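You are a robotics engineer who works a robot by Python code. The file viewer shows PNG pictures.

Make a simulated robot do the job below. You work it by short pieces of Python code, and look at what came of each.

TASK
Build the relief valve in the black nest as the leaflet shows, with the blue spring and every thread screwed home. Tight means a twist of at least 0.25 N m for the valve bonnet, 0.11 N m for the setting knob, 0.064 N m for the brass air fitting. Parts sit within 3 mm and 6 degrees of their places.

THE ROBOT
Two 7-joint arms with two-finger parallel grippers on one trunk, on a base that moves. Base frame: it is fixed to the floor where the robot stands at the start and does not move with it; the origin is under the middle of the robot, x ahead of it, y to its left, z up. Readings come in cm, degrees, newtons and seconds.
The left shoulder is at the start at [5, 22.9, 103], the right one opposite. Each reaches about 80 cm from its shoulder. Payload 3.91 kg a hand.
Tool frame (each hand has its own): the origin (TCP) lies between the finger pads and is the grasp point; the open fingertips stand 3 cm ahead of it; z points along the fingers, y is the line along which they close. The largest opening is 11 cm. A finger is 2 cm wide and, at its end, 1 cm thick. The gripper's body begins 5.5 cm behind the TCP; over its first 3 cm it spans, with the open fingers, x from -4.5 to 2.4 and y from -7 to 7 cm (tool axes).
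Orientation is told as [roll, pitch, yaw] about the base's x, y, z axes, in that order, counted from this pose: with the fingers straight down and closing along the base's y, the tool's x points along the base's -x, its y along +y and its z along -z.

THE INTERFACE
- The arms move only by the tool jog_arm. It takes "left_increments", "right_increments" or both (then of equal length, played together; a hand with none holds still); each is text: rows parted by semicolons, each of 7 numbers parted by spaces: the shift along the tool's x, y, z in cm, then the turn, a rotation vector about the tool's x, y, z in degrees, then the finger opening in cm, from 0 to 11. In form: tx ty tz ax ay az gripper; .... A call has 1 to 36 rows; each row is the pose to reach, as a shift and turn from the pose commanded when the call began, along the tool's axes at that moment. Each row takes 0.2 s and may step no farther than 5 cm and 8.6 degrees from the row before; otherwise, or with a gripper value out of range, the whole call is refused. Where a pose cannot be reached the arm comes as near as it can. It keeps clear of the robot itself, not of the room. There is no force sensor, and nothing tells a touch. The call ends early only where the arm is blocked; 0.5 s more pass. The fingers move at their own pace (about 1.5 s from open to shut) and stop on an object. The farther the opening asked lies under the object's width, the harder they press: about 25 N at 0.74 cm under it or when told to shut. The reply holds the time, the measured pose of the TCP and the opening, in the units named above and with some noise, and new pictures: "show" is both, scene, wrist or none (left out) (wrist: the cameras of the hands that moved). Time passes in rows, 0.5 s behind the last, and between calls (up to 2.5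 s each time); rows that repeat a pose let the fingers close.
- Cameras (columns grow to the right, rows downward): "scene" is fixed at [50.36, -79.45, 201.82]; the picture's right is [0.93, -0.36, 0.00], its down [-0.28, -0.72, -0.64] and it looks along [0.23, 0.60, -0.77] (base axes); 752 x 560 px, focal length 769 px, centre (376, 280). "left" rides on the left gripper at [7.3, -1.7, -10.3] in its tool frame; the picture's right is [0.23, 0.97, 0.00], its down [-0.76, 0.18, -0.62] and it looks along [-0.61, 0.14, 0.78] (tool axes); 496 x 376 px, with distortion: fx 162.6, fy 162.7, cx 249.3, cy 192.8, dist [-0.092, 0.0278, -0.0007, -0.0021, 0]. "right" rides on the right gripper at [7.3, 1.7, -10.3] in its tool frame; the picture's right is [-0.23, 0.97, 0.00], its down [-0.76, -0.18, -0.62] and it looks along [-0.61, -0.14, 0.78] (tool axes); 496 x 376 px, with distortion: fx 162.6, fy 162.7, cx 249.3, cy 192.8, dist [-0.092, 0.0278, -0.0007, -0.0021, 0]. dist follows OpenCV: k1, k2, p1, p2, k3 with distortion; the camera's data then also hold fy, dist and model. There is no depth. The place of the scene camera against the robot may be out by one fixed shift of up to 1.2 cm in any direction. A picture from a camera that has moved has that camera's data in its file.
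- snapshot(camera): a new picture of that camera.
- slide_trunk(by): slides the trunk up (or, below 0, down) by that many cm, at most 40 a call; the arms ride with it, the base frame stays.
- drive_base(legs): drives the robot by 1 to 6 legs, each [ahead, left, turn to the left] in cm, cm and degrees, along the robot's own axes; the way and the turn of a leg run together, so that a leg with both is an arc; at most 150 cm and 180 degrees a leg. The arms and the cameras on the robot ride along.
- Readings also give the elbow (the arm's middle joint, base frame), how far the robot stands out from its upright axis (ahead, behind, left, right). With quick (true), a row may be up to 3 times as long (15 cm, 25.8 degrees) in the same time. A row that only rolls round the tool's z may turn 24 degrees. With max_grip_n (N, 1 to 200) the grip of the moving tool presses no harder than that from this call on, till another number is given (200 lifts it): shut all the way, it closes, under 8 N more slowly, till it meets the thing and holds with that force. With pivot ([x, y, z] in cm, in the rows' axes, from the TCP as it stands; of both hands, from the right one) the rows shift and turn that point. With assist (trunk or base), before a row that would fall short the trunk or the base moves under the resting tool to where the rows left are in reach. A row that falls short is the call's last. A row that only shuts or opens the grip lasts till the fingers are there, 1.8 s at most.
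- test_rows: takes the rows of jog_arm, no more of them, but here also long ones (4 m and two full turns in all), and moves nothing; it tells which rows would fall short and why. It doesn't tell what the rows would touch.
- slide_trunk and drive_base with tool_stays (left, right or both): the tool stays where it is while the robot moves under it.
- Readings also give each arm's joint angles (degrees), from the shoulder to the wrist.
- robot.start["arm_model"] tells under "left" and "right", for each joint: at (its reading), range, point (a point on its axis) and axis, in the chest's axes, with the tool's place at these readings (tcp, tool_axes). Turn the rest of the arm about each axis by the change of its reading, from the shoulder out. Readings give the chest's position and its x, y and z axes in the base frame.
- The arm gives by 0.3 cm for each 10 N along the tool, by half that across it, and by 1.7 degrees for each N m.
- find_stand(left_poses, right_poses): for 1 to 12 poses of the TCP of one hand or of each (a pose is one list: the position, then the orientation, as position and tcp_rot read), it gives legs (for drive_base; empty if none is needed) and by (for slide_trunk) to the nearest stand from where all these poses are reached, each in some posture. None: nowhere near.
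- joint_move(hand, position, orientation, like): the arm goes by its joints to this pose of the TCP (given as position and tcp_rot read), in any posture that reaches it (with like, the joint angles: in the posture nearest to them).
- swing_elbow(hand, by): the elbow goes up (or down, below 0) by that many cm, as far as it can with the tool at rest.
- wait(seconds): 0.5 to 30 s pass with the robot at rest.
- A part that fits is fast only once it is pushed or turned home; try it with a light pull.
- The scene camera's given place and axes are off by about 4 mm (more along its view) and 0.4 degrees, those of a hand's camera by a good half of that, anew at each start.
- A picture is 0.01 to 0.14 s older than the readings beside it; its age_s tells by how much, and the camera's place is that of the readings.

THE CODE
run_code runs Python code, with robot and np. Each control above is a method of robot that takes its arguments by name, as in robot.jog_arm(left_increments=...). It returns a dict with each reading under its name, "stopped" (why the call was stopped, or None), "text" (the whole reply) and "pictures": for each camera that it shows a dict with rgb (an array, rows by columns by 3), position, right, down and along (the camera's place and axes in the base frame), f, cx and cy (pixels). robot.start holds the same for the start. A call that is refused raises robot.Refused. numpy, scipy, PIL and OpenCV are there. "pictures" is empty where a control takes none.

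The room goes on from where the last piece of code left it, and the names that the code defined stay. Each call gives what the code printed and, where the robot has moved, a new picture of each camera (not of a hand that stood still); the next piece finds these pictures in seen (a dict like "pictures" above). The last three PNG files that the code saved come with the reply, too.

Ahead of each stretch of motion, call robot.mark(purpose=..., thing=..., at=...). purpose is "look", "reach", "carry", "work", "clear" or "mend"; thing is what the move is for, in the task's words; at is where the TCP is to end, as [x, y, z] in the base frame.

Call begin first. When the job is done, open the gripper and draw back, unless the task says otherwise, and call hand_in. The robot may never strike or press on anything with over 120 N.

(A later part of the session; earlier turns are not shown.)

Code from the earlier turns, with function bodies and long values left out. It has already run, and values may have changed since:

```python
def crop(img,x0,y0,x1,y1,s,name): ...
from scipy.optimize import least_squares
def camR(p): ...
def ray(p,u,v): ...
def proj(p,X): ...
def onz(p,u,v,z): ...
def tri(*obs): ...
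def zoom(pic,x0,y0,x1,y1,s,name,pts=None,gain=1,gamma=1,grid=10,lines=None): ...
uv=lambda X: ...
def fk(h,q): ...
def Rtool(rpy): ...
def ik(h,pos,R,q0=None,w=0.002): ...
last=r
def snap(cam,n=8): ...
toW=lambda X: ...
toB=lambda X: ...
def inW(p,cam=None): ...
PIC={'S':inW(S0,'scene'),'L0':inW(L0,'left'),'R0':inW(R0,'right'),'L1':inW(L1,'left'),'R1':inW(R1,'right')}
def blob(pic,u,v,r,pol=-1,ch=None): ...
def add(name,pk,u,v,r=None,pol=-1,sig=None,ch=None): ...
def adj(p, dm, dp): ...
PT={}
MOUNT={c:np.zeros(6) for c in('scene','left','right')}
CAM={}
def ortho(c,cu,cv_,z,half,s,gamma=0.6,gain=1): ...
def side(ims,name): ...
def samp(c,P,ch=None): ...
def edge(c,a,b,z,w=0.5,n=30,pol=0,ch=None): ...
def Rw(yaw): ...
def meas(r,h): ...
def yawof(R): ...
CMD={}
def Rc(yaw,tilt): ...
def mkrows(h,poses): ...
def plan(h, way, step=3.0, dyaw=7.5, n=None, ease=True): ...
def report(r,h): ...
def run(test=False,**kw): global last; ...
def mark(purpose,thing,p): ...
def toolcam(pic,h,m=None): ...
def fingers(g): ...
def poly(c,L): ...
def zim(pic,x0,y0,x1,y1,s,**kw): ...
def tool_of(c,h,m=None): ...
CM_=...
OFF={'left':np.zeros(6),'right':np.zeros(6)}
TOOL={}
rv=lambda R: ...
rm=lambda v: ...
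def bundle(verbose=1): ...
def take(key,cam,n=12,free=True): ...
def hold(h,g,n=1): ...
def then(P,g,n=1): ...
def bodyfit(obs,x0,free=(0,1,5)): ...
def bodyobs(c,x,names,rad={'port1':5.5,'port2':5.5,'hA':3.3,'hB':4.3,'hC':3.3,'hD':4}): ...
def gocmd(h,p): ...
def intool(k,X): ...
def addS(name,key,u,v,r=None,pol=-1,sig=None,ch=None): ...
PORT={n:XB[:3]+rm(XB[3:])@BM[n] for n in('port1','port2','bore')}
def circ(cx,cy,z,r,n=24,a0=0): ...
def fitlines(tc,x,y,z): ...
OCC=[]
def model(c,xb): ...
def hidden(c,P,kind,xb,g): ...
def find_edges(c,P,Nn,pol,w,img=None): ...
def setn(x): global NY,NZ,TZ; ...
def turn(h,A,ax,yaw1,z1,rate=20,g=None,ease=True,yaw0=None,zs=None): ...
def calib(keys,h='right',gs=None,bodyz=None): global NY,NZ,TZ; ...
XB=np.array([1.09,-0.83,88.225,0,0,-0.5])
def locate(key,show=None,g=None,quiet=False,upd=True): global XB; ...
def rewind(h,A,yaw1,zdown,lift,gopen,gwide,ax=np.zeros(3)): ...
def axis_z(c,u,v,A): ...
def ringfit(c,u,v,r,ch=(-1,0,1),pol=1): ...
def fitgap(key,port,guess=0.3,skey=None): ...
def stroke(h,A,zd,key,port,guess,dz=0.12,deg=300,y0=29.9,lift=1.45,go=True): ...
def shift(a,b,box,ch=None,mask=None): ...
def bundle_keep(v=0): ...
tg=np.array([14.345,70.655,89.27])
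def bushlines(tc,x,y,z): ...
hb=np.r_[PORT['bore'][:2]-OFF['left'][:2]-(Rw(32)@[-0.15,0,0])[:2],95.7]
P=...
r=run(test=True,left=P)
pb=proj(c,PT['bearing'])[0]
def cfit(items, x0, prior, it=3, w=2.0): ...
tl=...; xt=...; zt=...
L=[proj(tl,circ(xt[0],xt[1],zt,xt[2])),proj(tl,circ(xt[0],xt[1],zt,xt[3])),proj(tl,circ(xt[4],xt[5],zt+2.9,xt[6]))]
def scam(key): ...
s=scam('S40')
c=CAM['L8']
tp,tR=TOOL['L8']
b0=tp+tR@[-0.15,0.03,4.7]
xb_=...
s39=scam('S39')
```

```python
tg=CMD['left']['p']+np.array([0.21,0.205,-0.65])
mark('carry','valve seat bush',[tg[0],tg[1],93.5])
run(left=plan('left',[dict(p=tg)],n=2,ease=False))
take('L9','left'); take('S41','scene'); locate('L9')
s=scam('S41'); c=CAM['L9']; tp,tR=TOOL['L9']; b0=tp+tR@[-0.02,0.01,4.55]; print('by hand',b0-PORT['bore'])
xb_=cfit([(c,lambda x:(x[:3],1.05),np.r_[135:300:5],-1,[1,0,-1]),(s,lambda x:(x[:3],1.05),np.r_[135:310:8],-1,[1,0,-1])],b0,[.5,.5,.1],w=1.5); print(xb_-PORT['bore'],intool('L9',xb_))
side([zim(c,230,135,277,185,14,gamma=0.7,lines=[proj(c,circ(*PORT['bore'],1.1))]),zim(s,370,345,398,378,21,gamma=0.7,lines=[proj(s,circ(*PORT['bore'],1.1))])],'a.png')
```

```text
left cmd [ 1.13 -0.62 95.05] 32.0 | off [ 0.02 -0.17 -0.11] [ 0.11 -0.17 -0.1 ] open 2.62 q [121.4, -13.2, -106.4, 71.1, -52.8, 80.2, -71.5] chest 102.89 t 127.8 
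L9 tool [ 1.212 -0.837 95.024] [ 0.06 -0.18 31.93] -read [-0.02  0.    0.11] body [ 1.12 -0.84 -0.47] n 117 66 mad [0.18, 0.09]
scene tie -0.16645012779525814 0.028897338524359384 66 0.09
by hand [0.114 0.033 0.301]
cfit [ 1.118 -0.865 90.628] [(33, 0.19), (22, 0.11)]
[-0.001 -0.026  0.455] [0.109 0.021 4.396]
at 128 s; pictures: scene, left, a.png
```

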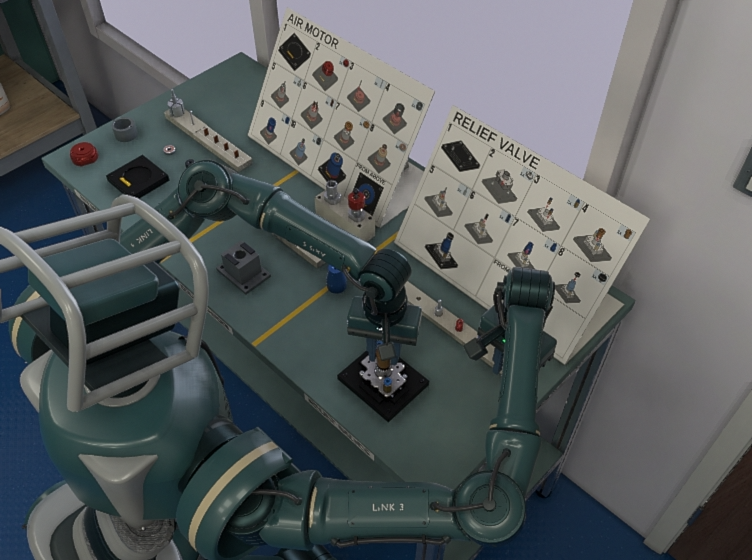

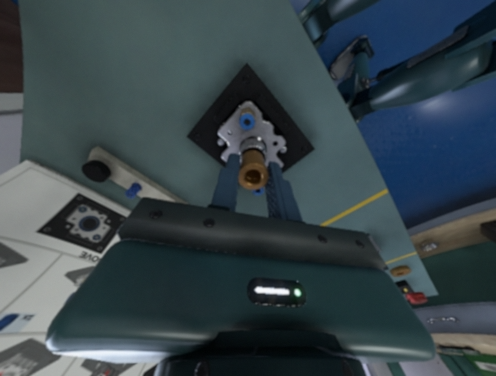

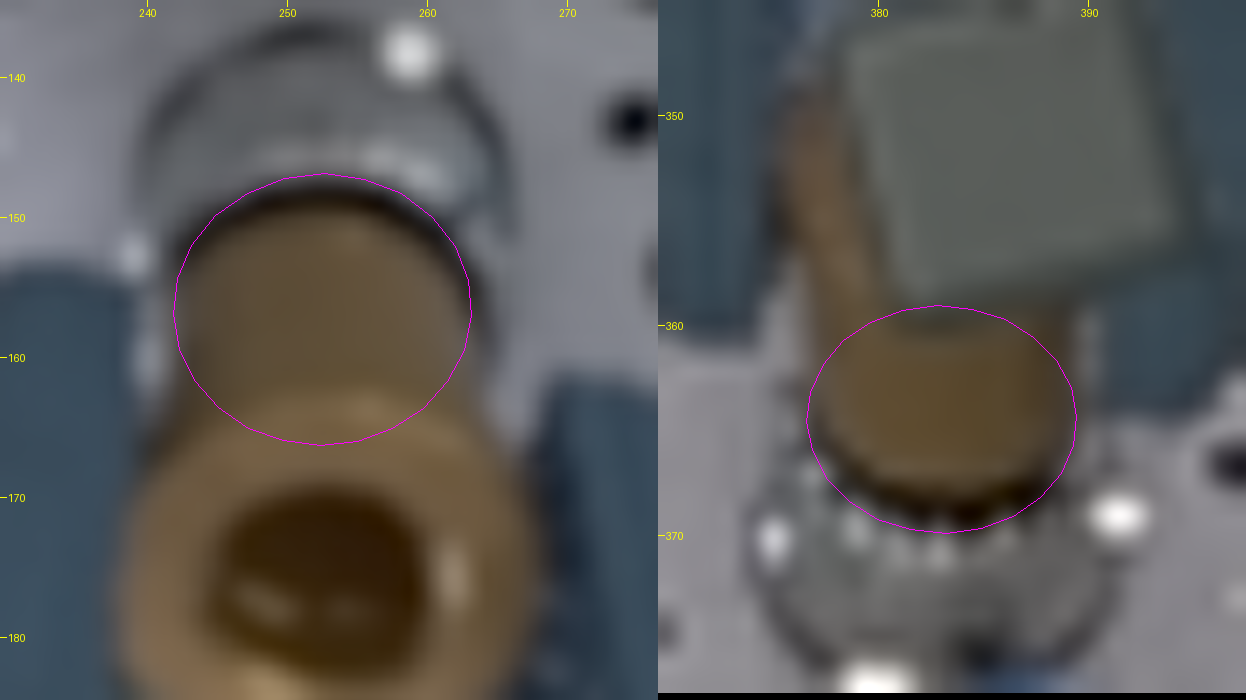

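```python
tg=CMD['left']['p']+np.array([-0.035,0,0]); tg[2]=93.5
mark('carry','valve seat bush',tg)
run(left=plan('left',[dict(p=[tg[0],tg[1],94.6]),dict(p=tg)],n=7))
take('L10','left',free=False); take('S42','scene'); locate('L10'); c=CAM['L10']; print(intool('L10',PORT['bore']))
side([zim(c,230,135,277,195,12,gamma=0.7,lines=[proj(c,circ(*PORT['bore'],1.1))]),zim(PIC['S42'],365,345,402,385,18,gamma=0.7)],'a.png')
```

```text
left cmd [ 1.1  -0.62 93.5 ] 32.0 | off [-0.08 -0.16  0.  ] [ 0.03  0.14 -0.2 ] open 2.62 q [120.1, -13.2, -107.3, 72.4, -53.8, 78.5, -70.9] chest 102.89 t 129.6 
L10 tool [ 1.183 -0.836 93.54 ] [ 0.09  0.04 31.85] -read [ 0.06 -0.04  0.1 ] body [ 1.12 -0.83 -0.56] n 100 70 mad [0.17, 0.1]
[0.045 0.034 3.367]
at 130 s; pictures: scene, left, a.png
```

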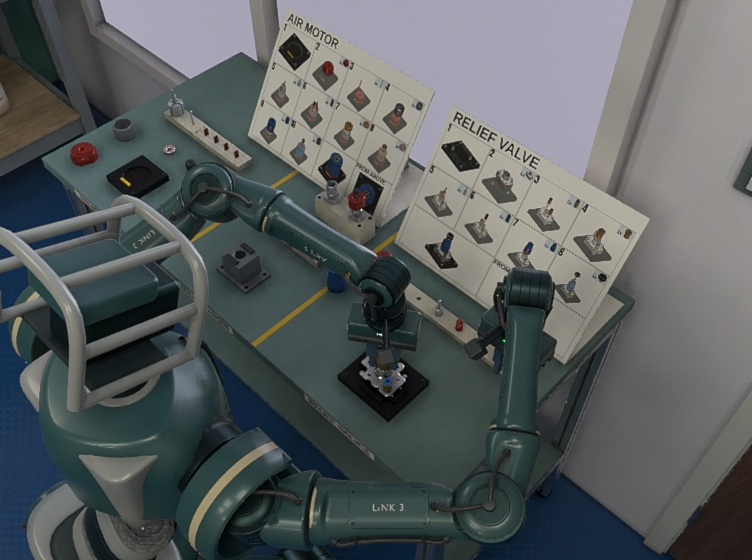

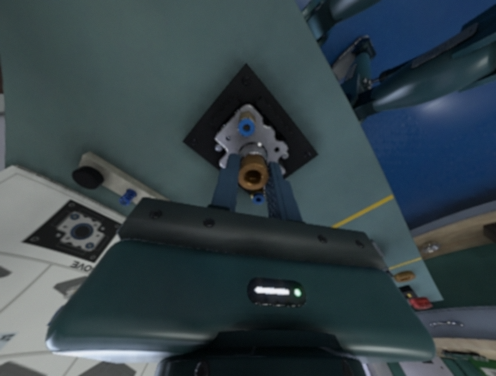

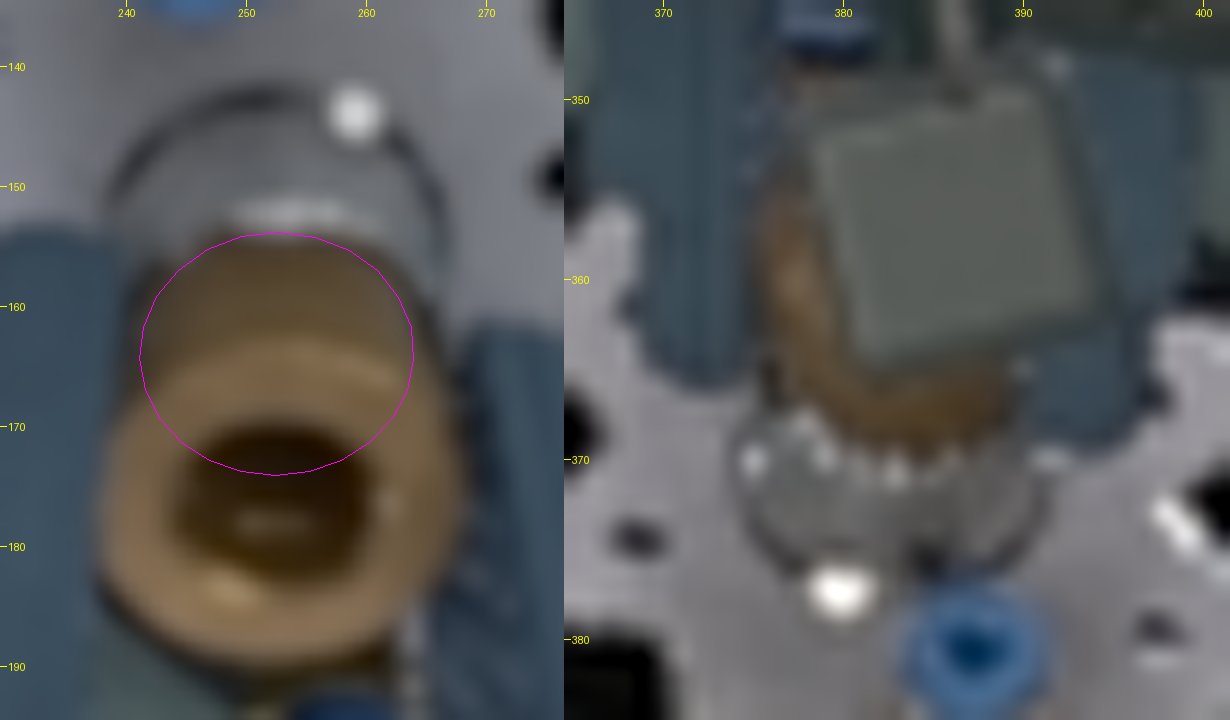

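```python
tg[2]=93.3
mark('carry','valve seat bush',tg)
run(left=then(plan('left',[dict(p=tg)],n=1),3.5,2))
take('L11','left'); take('S43','scene'); locate('L11'); c=CAM['L11']; B_=PORT['bore']
s=scam('S43')
side([zim(c,230,135,277,195,12,gamma=0.7,lines=[proj(c,circ(B_[0],B_[1],B_[2]+0.4,1.325))]),zim(s,365,345,402,385,18,gamma=0.7,lines=[proj(s,circ(B_[0],B_[1],B_[2]+0.4,1.325))])],'a.png')
```

```text
left cmd [ 1.1  -0.62 93.3 ] 32.0 | off [ 0.15 -0.08  0.05] [ 0.03  0.14 -0.2 ] open 3.54 q [119.9, -13.1, -107.5, 72.5, -54.0, 78.2, -70.8] chest 102.89 t 130.4 
L11 tool [ 1.279 -0.75  93.301] [ 0.12  0.07 31.87] -read [ 0.04 -0.04  0.04] body [ 1.12 -0.84 -0.53] n 119 70 mad [0.22, 0.1]
scene tie -0.144587735936625 0.06337906106716673 43 0.07
at 130 s; pictures: scene, left, a.png
```

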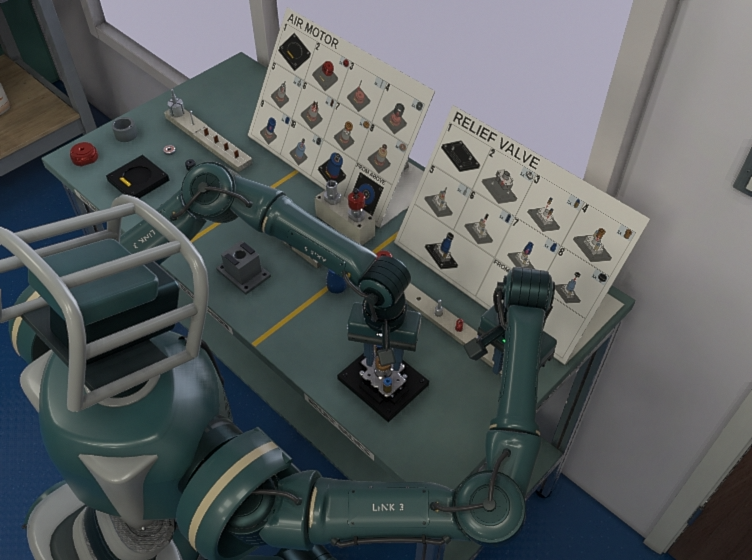

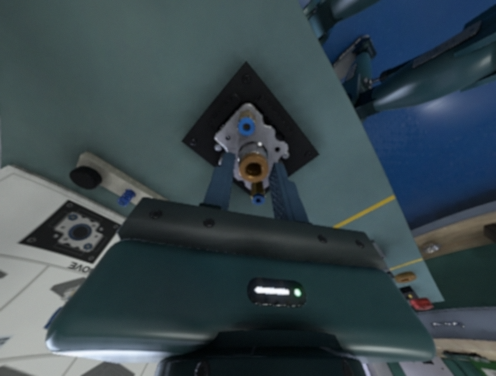

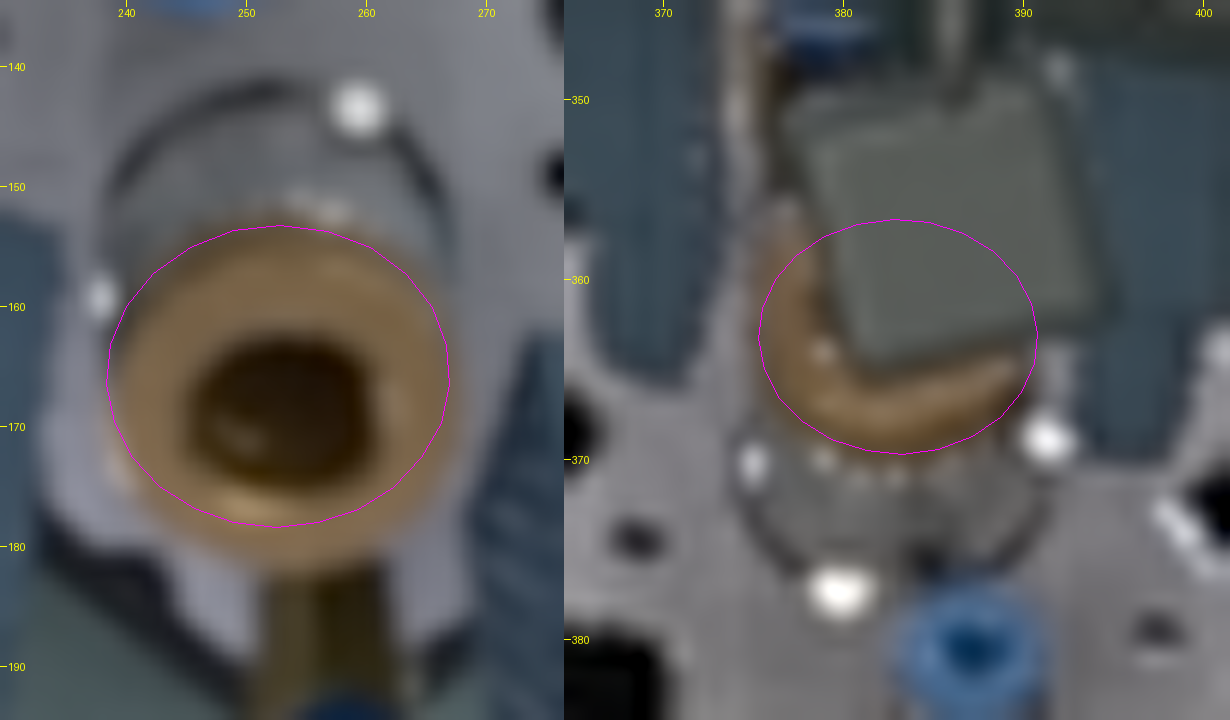

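```python
def topfit(c,z0_,s=None,arc=np.r_[-70:130:8]):
    items=[(c,lambda x:([B_[0],B_[1],x[0]],1.325),arc,-1,[1,0,-1]),(c,lambda x:([B_[0],B_[1],x[0]],x[1]),np.r_[0:360:15],1,[.3,.4,.3])]
    return cfit(items,[z0_,0.73],[.5,.1],w=1.5)
topfit(c,91.05,arc=np.r_[-10:80:6])
q=CMD['left']['p'][:2]+[-0.1,-0.05]
mark('work','valve seat bush',[q[0],q[1],93.3])
P=plan('left',[dict(p=[q[0],q[1],94.55])],n=2,ease=False); P=then(P,1.2,1)
run(left=P)
run(left=plan('left',[dict(p=[q[0],q[1],93.25])],n=5))
take('L12','left',free=False); take('S44','scene'); locate('L12'); c=CAM['L12']
s=scam('S44')
side([zim(c,230,135,277,195,12,gamma=0.7,lines=[proj(c,circ(B_[0],B_[1],B_[2]+0.4,1.325))]),zim(s,365,345,402,385,18,gamma=0.7,lines=[proj(s,circ(B_[0],B_[1],B_[2]+0.4,1.325))])],'a.png')
```

```text
cfit [91.098  0.723] [(15, 0.21), (24, 0.29)]
left cmd [ 1.   -0.67 94.55] 32.0 | off [ 0.06  0.09 -0.04] [-0.05  0.08 -0.2 ] open 1.22 q [120.8, -13.0, -106.5, 71.9, -53.5, 79.5, -71.0] chest 102.89 t 131.6 
left cmd [ 1.   -0.67 93.25] 32.0 | off [0.07 0.11 1.12] [-0.08 -0.05  0.2 ] open 1.24 q [120.5, -13.1, -106.5, 71.8, -53.8, 79.4, -71.0] chest 103.08 t 132.7 
L12 tool [ 1.161 -0.804 94.399] [-0.11 -0.04 32.04] -read [ 0.01 -0.06  0.12] body [ 1.13 -0.83 -0.37] n 139 73 mad [0.21, 0.1]
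scene tie -0.0929043564255494 0.0654193347686487 75 0.1
at 133 s; pictures: scene, left, a.png
```

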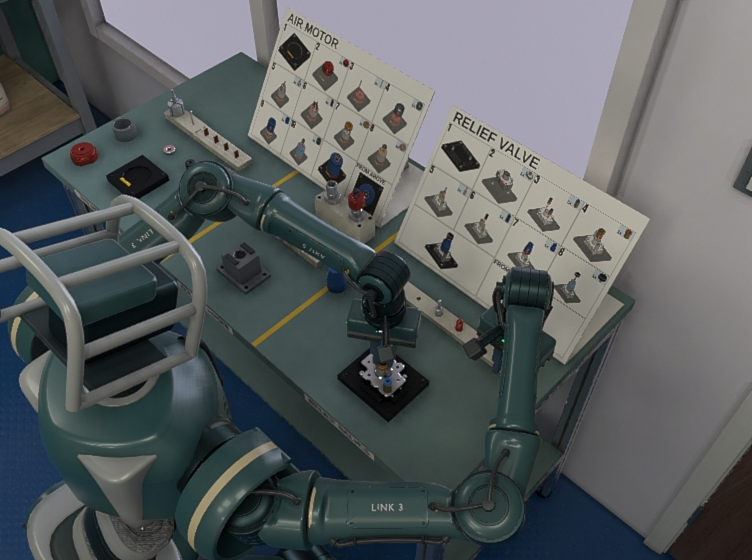

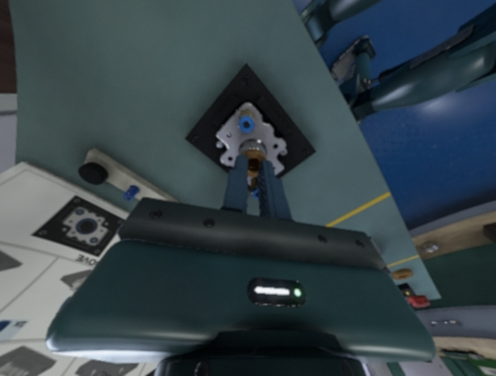

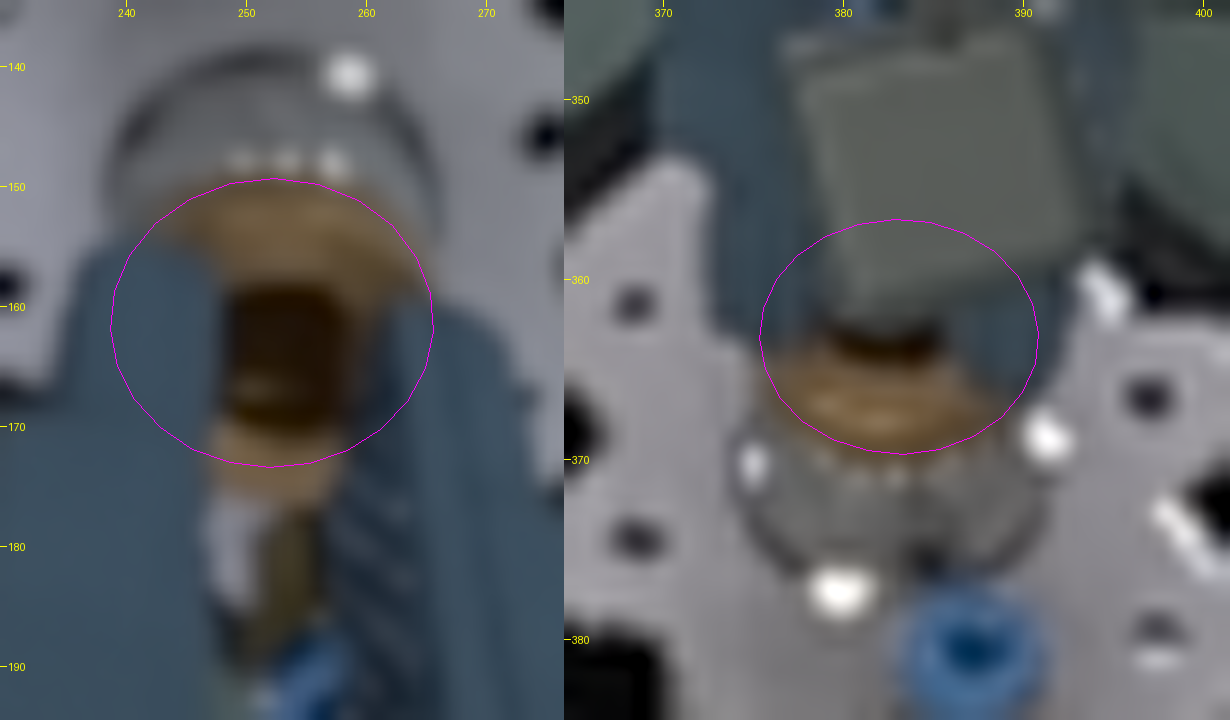

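```python
mark('clear','valve seat bush',[q[0],q[1],95.5])
run(left=plan('left',[dict(p=[q[0],q[1],95.6],g=1.2)],n=3))
take('L13','left'); locate('L13')
c=CAM['R13']; locate('R13',g=1.3,upd=False); c=CAM['R13']; Bq=PORT['bore'].copy()
im1=zim(c,200,105,245,155,14,gamma=0.35,lines=[proj(c,circ(Bq[0],Bq[1],z,1.1))[2:11] for z in(90.17,88.2,87.2,86.1)])
locate('L13',quiet=True)
tl=toolcam(PIC['L7'],'left',MOUNT['left'])
im2=zim(PIC['L7'],230,140,277,195,13,gamma=0.8,lines=[proj(tl,circ(-0.03,0.03,z,1.325,48))[list(range(-20,0))+list(range(0,20))] for z in(1.35,2.25)])
c=CAM['L5']; tp,tR=TOOL['L5']; im3=zim(c,230,130,275,180,14,gamma=0.8)
side([im1,im2,im3],'a.png')
c=CAM['L13']
side([zim(c,230,130,277,185,14,gamma=0.7),zim(c,230,130,277,185,14,gamma=0.7,lines=[proj(c,circ(B_[0],B_[1],B_[2]+z,1.325)) for z in(0,0.95)])],'b.png')
```

```text
left cmd [ 1.   -0.67 95.6 ] 32.0 | off [ 0.08  0.01 -0.03] [-0.05  0.08  0.  ] open 1.22 q [122.1, -12.9, -106.3, 71.4, -52.2, 80.3, -71.6] chest 103.06 t 133.7 
L13 tool [ 1.107 -0.728 95.627] [ 0.01  0.08 31.93] -read [ 0.   -0.04  0.08] body [ 1.14 -0.82 -0.48] n 147 73 mad [0.22, 0.1]
R13 tool [ 3.311  2.239 93.874] [-0.03  0.22 29.77] -read [-0.02  0.02 -0.04] body [ 1.1  -0.83 -0.14] n 168 79 mad [0.1, 0.1]
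at 134 s; pictures: scene, left, a.png, b.png
```

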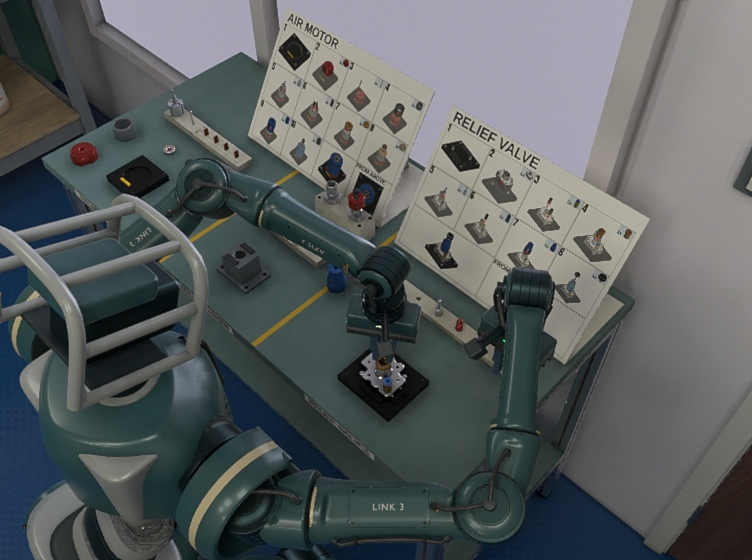

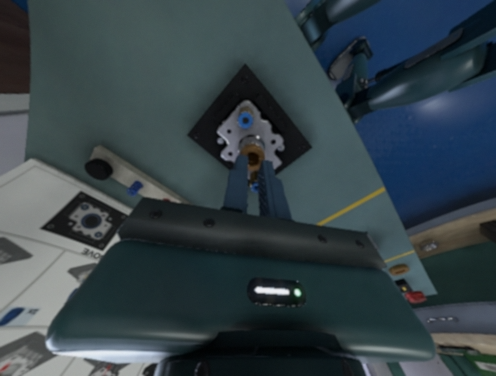

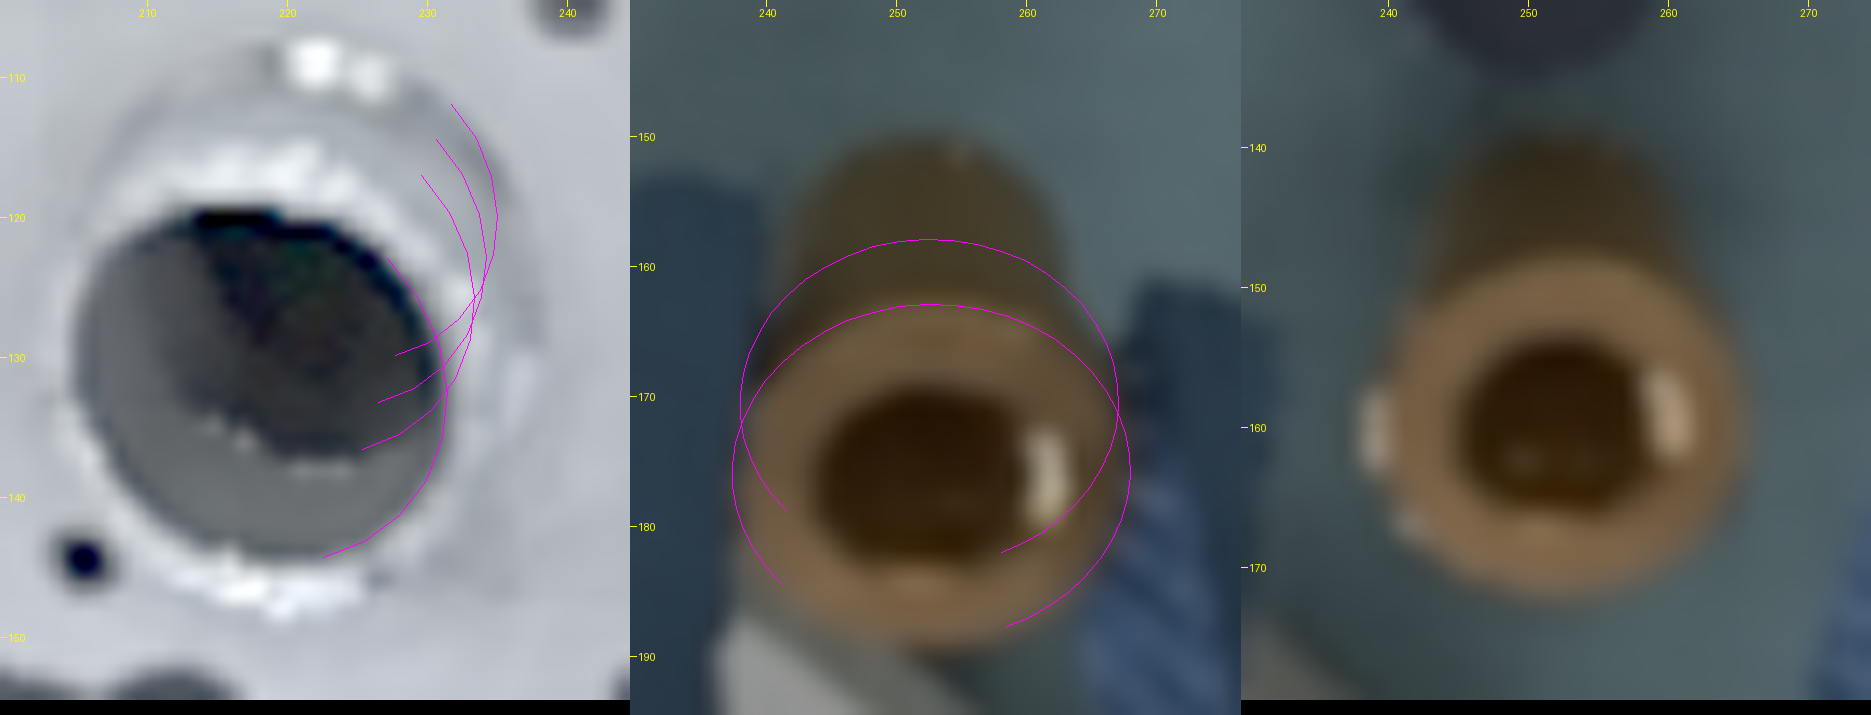

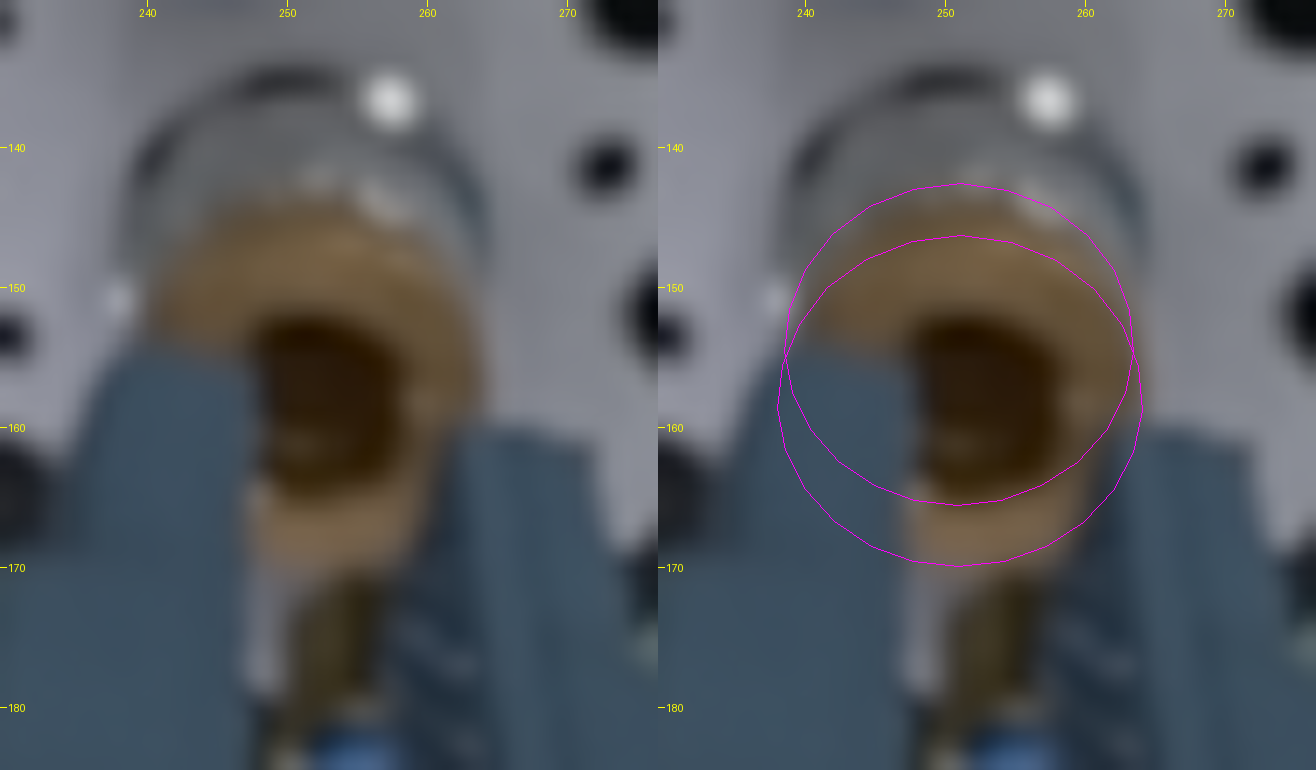

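```python
CH=toW(last['chest position']); print(CH,last['left_joint angles'])
def camat(h,p,yaw,tilt):
    tc=toolcam(PIC['L0'],h,MOUNT[h]); R=Rc(yaw,tilt); q=dict(tc); q['position']=np.array(p)+R@tc['position']; q['right'],q['down'],q['along']=camR(tc)@R.T; return q
for p_,yaw,tilt in [([2,36,99],-30,[0,0]),([2,36,99],-30,[-20,0]),([2,36,99],-15,[-25,0]),([4,35,100],-25,[-25,0]),([2,34,99],-20,[-30,0])]:
    c=camat('left',p_,yaw,np.array(tilt,float)); q_,e=ik('left',np.array(p_)-CH,Rc(yaw,np.array(tilt,float)),last['left_joint angles'])
    print(p_,yaw,tilt,'cam',c['position'].round(1),proj(c,[[1.1,-0.85,88],[1.1,-0.85,93],[1.1,-0.85,99]]).round(0).tolist(),q_.round(),round(e,2),(fk('left',q_)[2][3]+CH).round())
```

```text
[-37.977  13.869 103.06 ] [122.1, -12.9, -106.3, 71.4, -52.2, 80.3, -71.6]
[2, 36, 99] -30 [0, 0] cam [ -5.4  38.  109.5] [[56.0, 193.0], [23.0, 213.0], [-60.0, 254.0]] [ 126.   52. -106.  111.  -65.   95. -153.] 0.0 [-16.  60. 115.]
[2, 36, 99] -30 [-20, 0] cam [ -5.4  41.4 108.2] [[122.0, 155.0], [102.0, 167.0], [73.0, 185.0]] [ 119.   62.  -99.  111.  -59.   86. -160.] 0.0 [-19.  63. 111.]
[2, 36, 99] -15 [-25, 0] cam [ -5.7  40.4 108.5] [[117.0, 115.0], [91.0, 122.0], [50.0, 131.0]] [ 119.   65. -100.  110.  -56.   83. -148.] 0.0 [-20.  64. 110.]
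[4, 35, 100] -25 [-25, 0] cam [ -3.6  40.6 109. ] [[129.0, 128.0], [108.0, 137.0], [76.0, 150.0]] [ 116.   60.  -97.  106.  -56.   84. -158.] 0.0 [-18.  63. 110.]
[2, 34, 99] -20 [-30, 0] cam [ -5.7  39.8 107.8] [[142.0, 123.0], [120.0, 130.0], [89.0, 142.0]] [ 115.   65.  -97.  111.  -54.   78. -153.] 0.0 [-19.  64. 109.]
at 134 s; pictures: none, as the robot has not moved
```

```python
add('poptip','R11',179.5,172.8); 
c=CAM['R39']; c=adj(PIC['R39'],MOUNT['right'],np.zeros(6)); CAM['R39']=c
pp=np.array([18.62,1.5])
def poplines(c,x,y,dz=0): return [proj(c,circ(x,y,z+dz,r)) for z,r in((85.97,0.68),(87.3,0.68),(89.55,0.3))]
side([zim(CAM['R11'],170,135,212,185,14,gamma=0.8,lines=poplines(CAM['R11'],*pp)),zim(CAM['R7'],370,190,412,235,14,gamma=0.8,lines=poplines(CAM['R7'],*pp)),zim(CAM['R10'],185,145,220,190,14,gamma=0.8,lines=poplines(CAM['R10'],*pp))],'a.png')
sp=np.array([18.57,-8.43])
def sprlines(c,x,y,dz=0): return [proj(c,circ(x,y,z+dz,r)) for z,r in((85.97,0.65),(88.2,0.65))]
side([zim(CAM['R11'],28,100,92,145,10,gamma=0.7,lines=sprlines(CAM['R11'],*sp)),zim(CAM['R10'],108,162,145,197,14,gamma=0.7,lines=sprlines(CAM['R10'],*sp)),zim(CAM['S'],470,328,492,352,20,gamma=0.7,lines=sprlines(CAM['S'],*sp))],'b.png')
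```

```text
at 134 s; pictures: a.png, b.png
```

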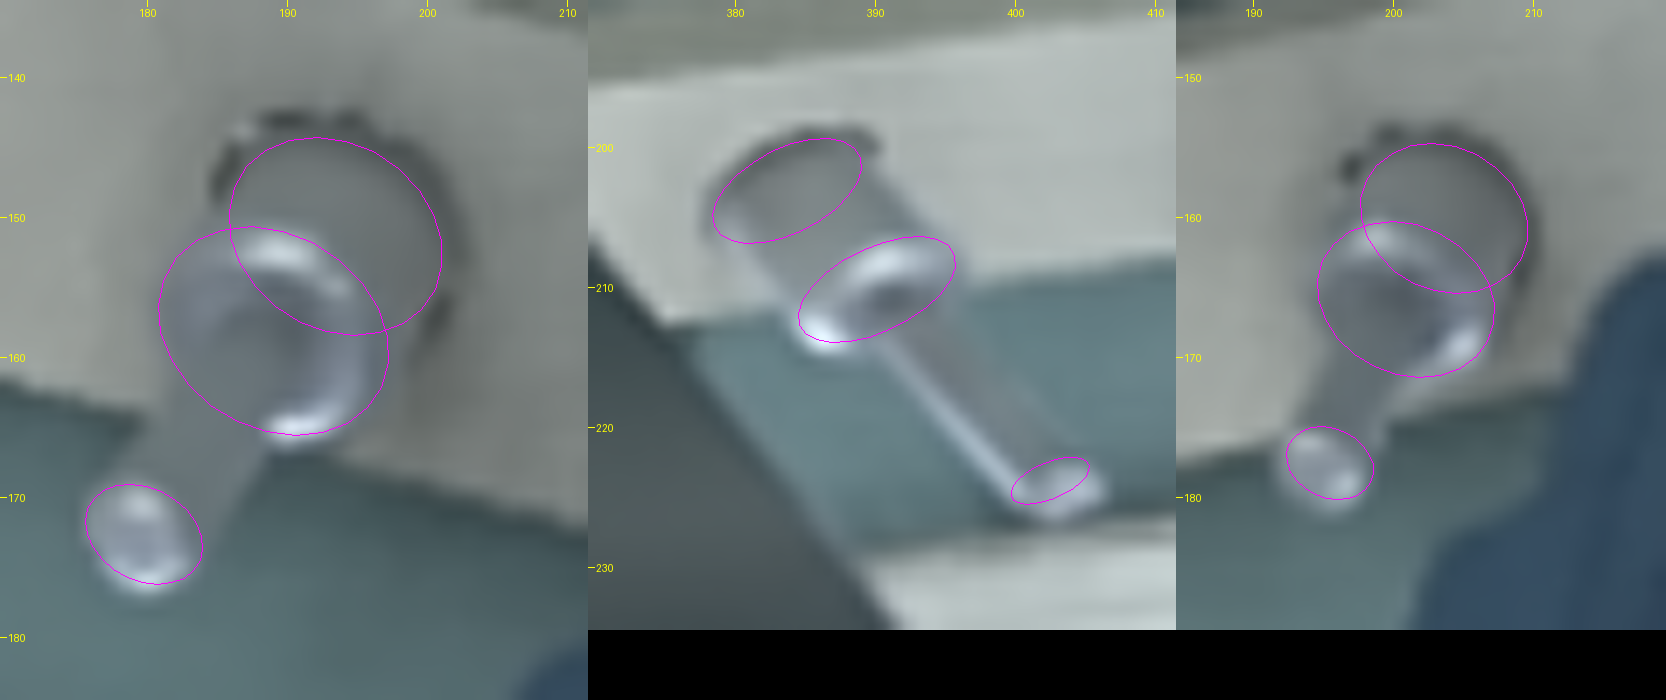

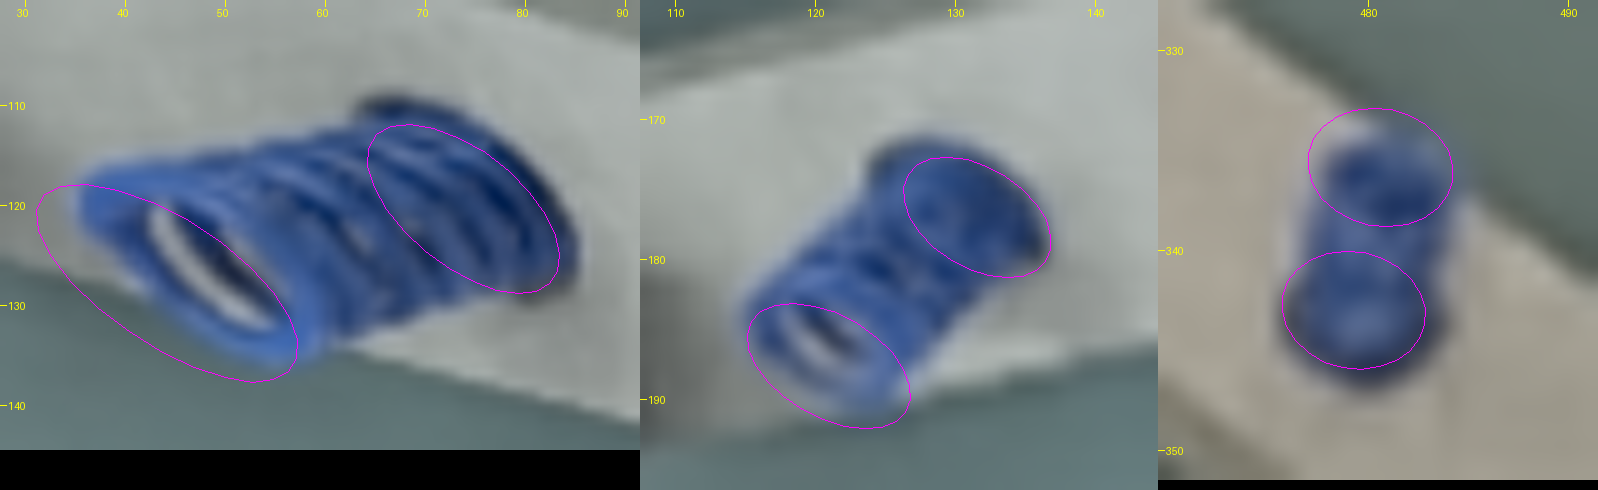

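```python
n=14
PL=plan('left',[dict(p=[q[0],q[1]+2,98.2]),dict(p=[1.5,22,99.5],yaw=5,tilt=[-14,0]),dict(p=[2,36,99],yaw=-15,tilt=[-25,0])],n=n,step=3.2,dyaw=7)
hp=np.array([18.62+0.055,1.5-0.11,93.6])
PR=plan('right',[dict(p=[13,-16,98]),dict(p=[hp[0]-0.3,hp[1]-1.5,95.2],g=2.2),dict(p=hp)],n=n,step=2)
r=run(test=True,left=PL,right=PR)
if 'every row' in r['text']:
    mark('reach','poppet',[hp[0],hp[1],90.9])
    run(left=PL,right=PR)
    take('R41','right'); take('L14','left'); take('S45','scene'); c=CAM['R41']
    tc=toolcam(c,'right',MOUNT['right'])
    side([zim(c,225,130,270,180,14,gamma=0.8,lines=poplines(c,*pp)),zim(CAM['L14'],80,85,160,155,10,gamma=0.7)],'a.png')
```

```text
every row is in reach
left cmd [ 2. 36. 99.] -15.0 | off [-0.06 -0.04  0.11] [ 0.06  0.07 -0.05] open 1.22 q [118.0, 64.9, -98.5, 110.5, -55.9, 83.3, -147.7] chest 102.8 t 137.0 
right cmd [18.68  1.39 93.6 ] 0.0 | off [-0.23  0.16  0.  ] [ 0.2   0.35 -0.  ] open 2.18 q [98.1, 20.4, -85.2, 65.1, -86.2, 100.3, -134.8] chest 102.8 t 137.0
at 137 s; pictures: scene, right, left, a.png
```

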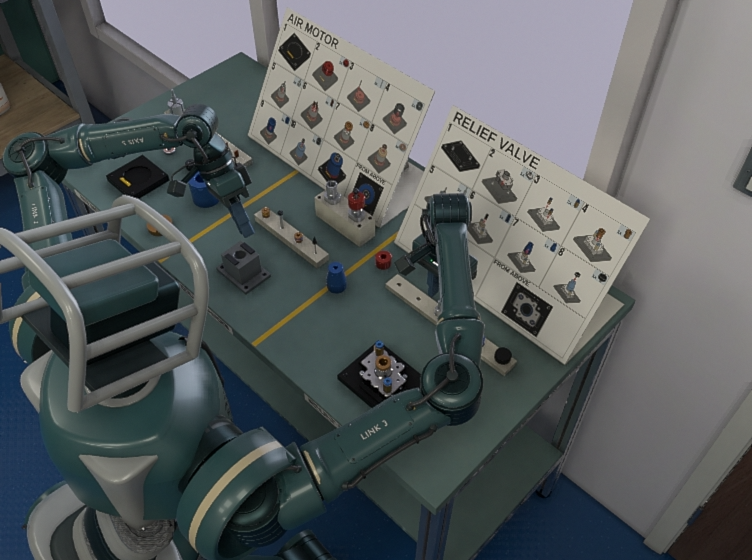

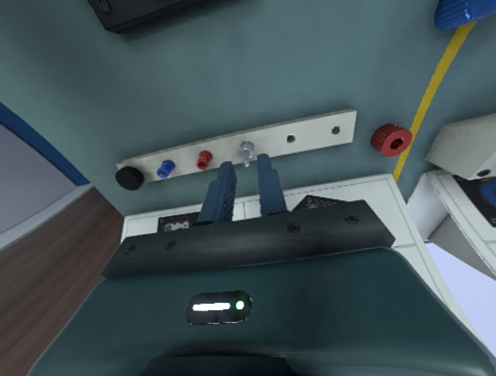

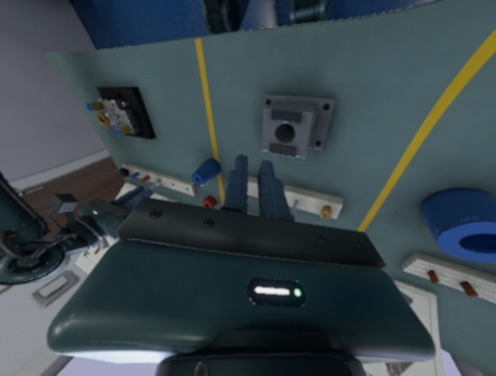

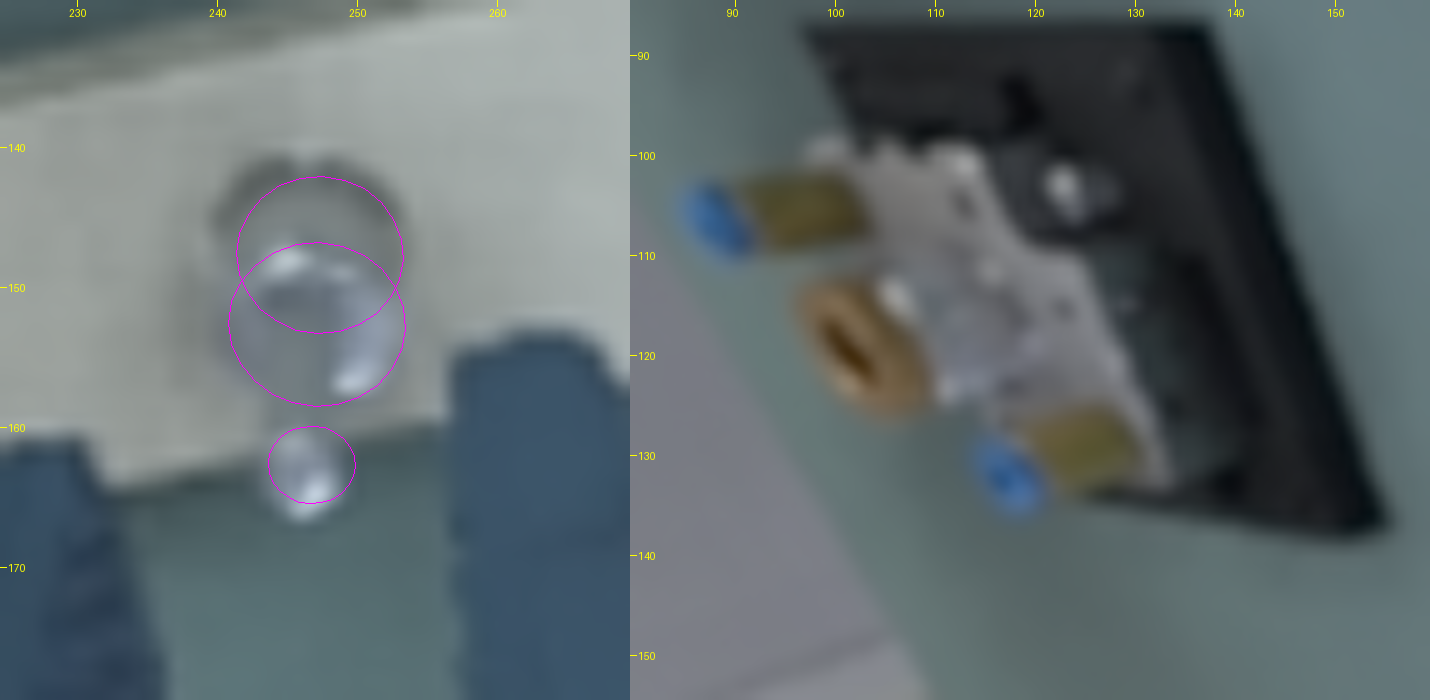

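```python
zt_=93.6+0.01
for px,z in(((245.9,163.6),89.62),((246.4,152.6),87.35),((246.3,147.0),85.97)):
    o_,d_=ray(tc,*px); print(o_+d_*((zt_-z)-o_[2])/d_[2])
o_,d_=ray(tc,246.0,163.4); X=o_+d_*((zt_-89.62)-o_[2])/d_[2]
tg=hp+Rw(0)@np.r_[X[:2]*0.6,0]; tg[2]=90.85; print(tg)
mark('reach','poppet',tg)
run(right=then(plan('right',[dict(p=[tg[0],tg[1],92.6]),dict(p=tg,g=1.5)],n=4),0,1),max_grip_n=200)
take('R42','right',free=False)
hb=np.r_[PORT['bore'][:2]-OFF['right'][:2],97.9]
P=plan('right',[dict(p=[tg[0],tg[1],93.5]),dict(p=[tg[0]-2,tg[1]-0.3,96.5]),dict(p=[hb[0]+3,hb[1]+0.3,98.8]),dict(p=hb)],step=2.4)
mark('carry','poppet',[hb[0],hb[1],94.8])
run(right=P)
OCC.append((*PORT['bore'][:2],1.4,91.2))
take('R43','right'); take('S46','scene'); take('L15','left',free=False); locate('R43'); print(intool('R43',PORT['bore']))
side([zim(PIC[k],228,125,265,195,11,gamma=0.8) for k in('R42','R43')]+[zim(PIC['S46'],368,335,400,380,17,gamma=0.7)],'a.png')
zoom(PIC['L15'],50,95,130,145,14,'b.png',gamma=0.7)
```

```text
[-0.143 -0.063  3.99 ]
[-0.053 -0.03   6.26 ]
[ 0.004 -0.051  7.64 ]
[18.75   1.361 90.85 ]
right cmd [18.75  1.36 90.85] 0.0 | off [-0.19  0.08  0.01] [ 0.1   0.45 -0.  ] open 0.48 q [95.6, 21.0, -86.0, 66.3, -87.5, 97.9, -134.5] chest 102.8 t 138.5 
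right cmd [ 1.19 -0.93 97.9 ] 0.0 | off [-0.19  0.14  0.18] [ 0.2   0.25 -0.  ] open 0.48 q [106.5, 41.3, -82.9, 111.0, -71.5, 102.2, -107.7] chest 102.77 t 141.2 
R43 tool [ 1.162 -0.834 97.934] [-0.09  0.1   0.02] -read [ 0.05  0.07 -0.08] body [ 1.11 -0.81 -0.5 ] n 148 76 mad [0.12, 0.1]
[0.039 0.036 7.76 ]
at 141 s; pictures: scene, right, a.png, b.png
```

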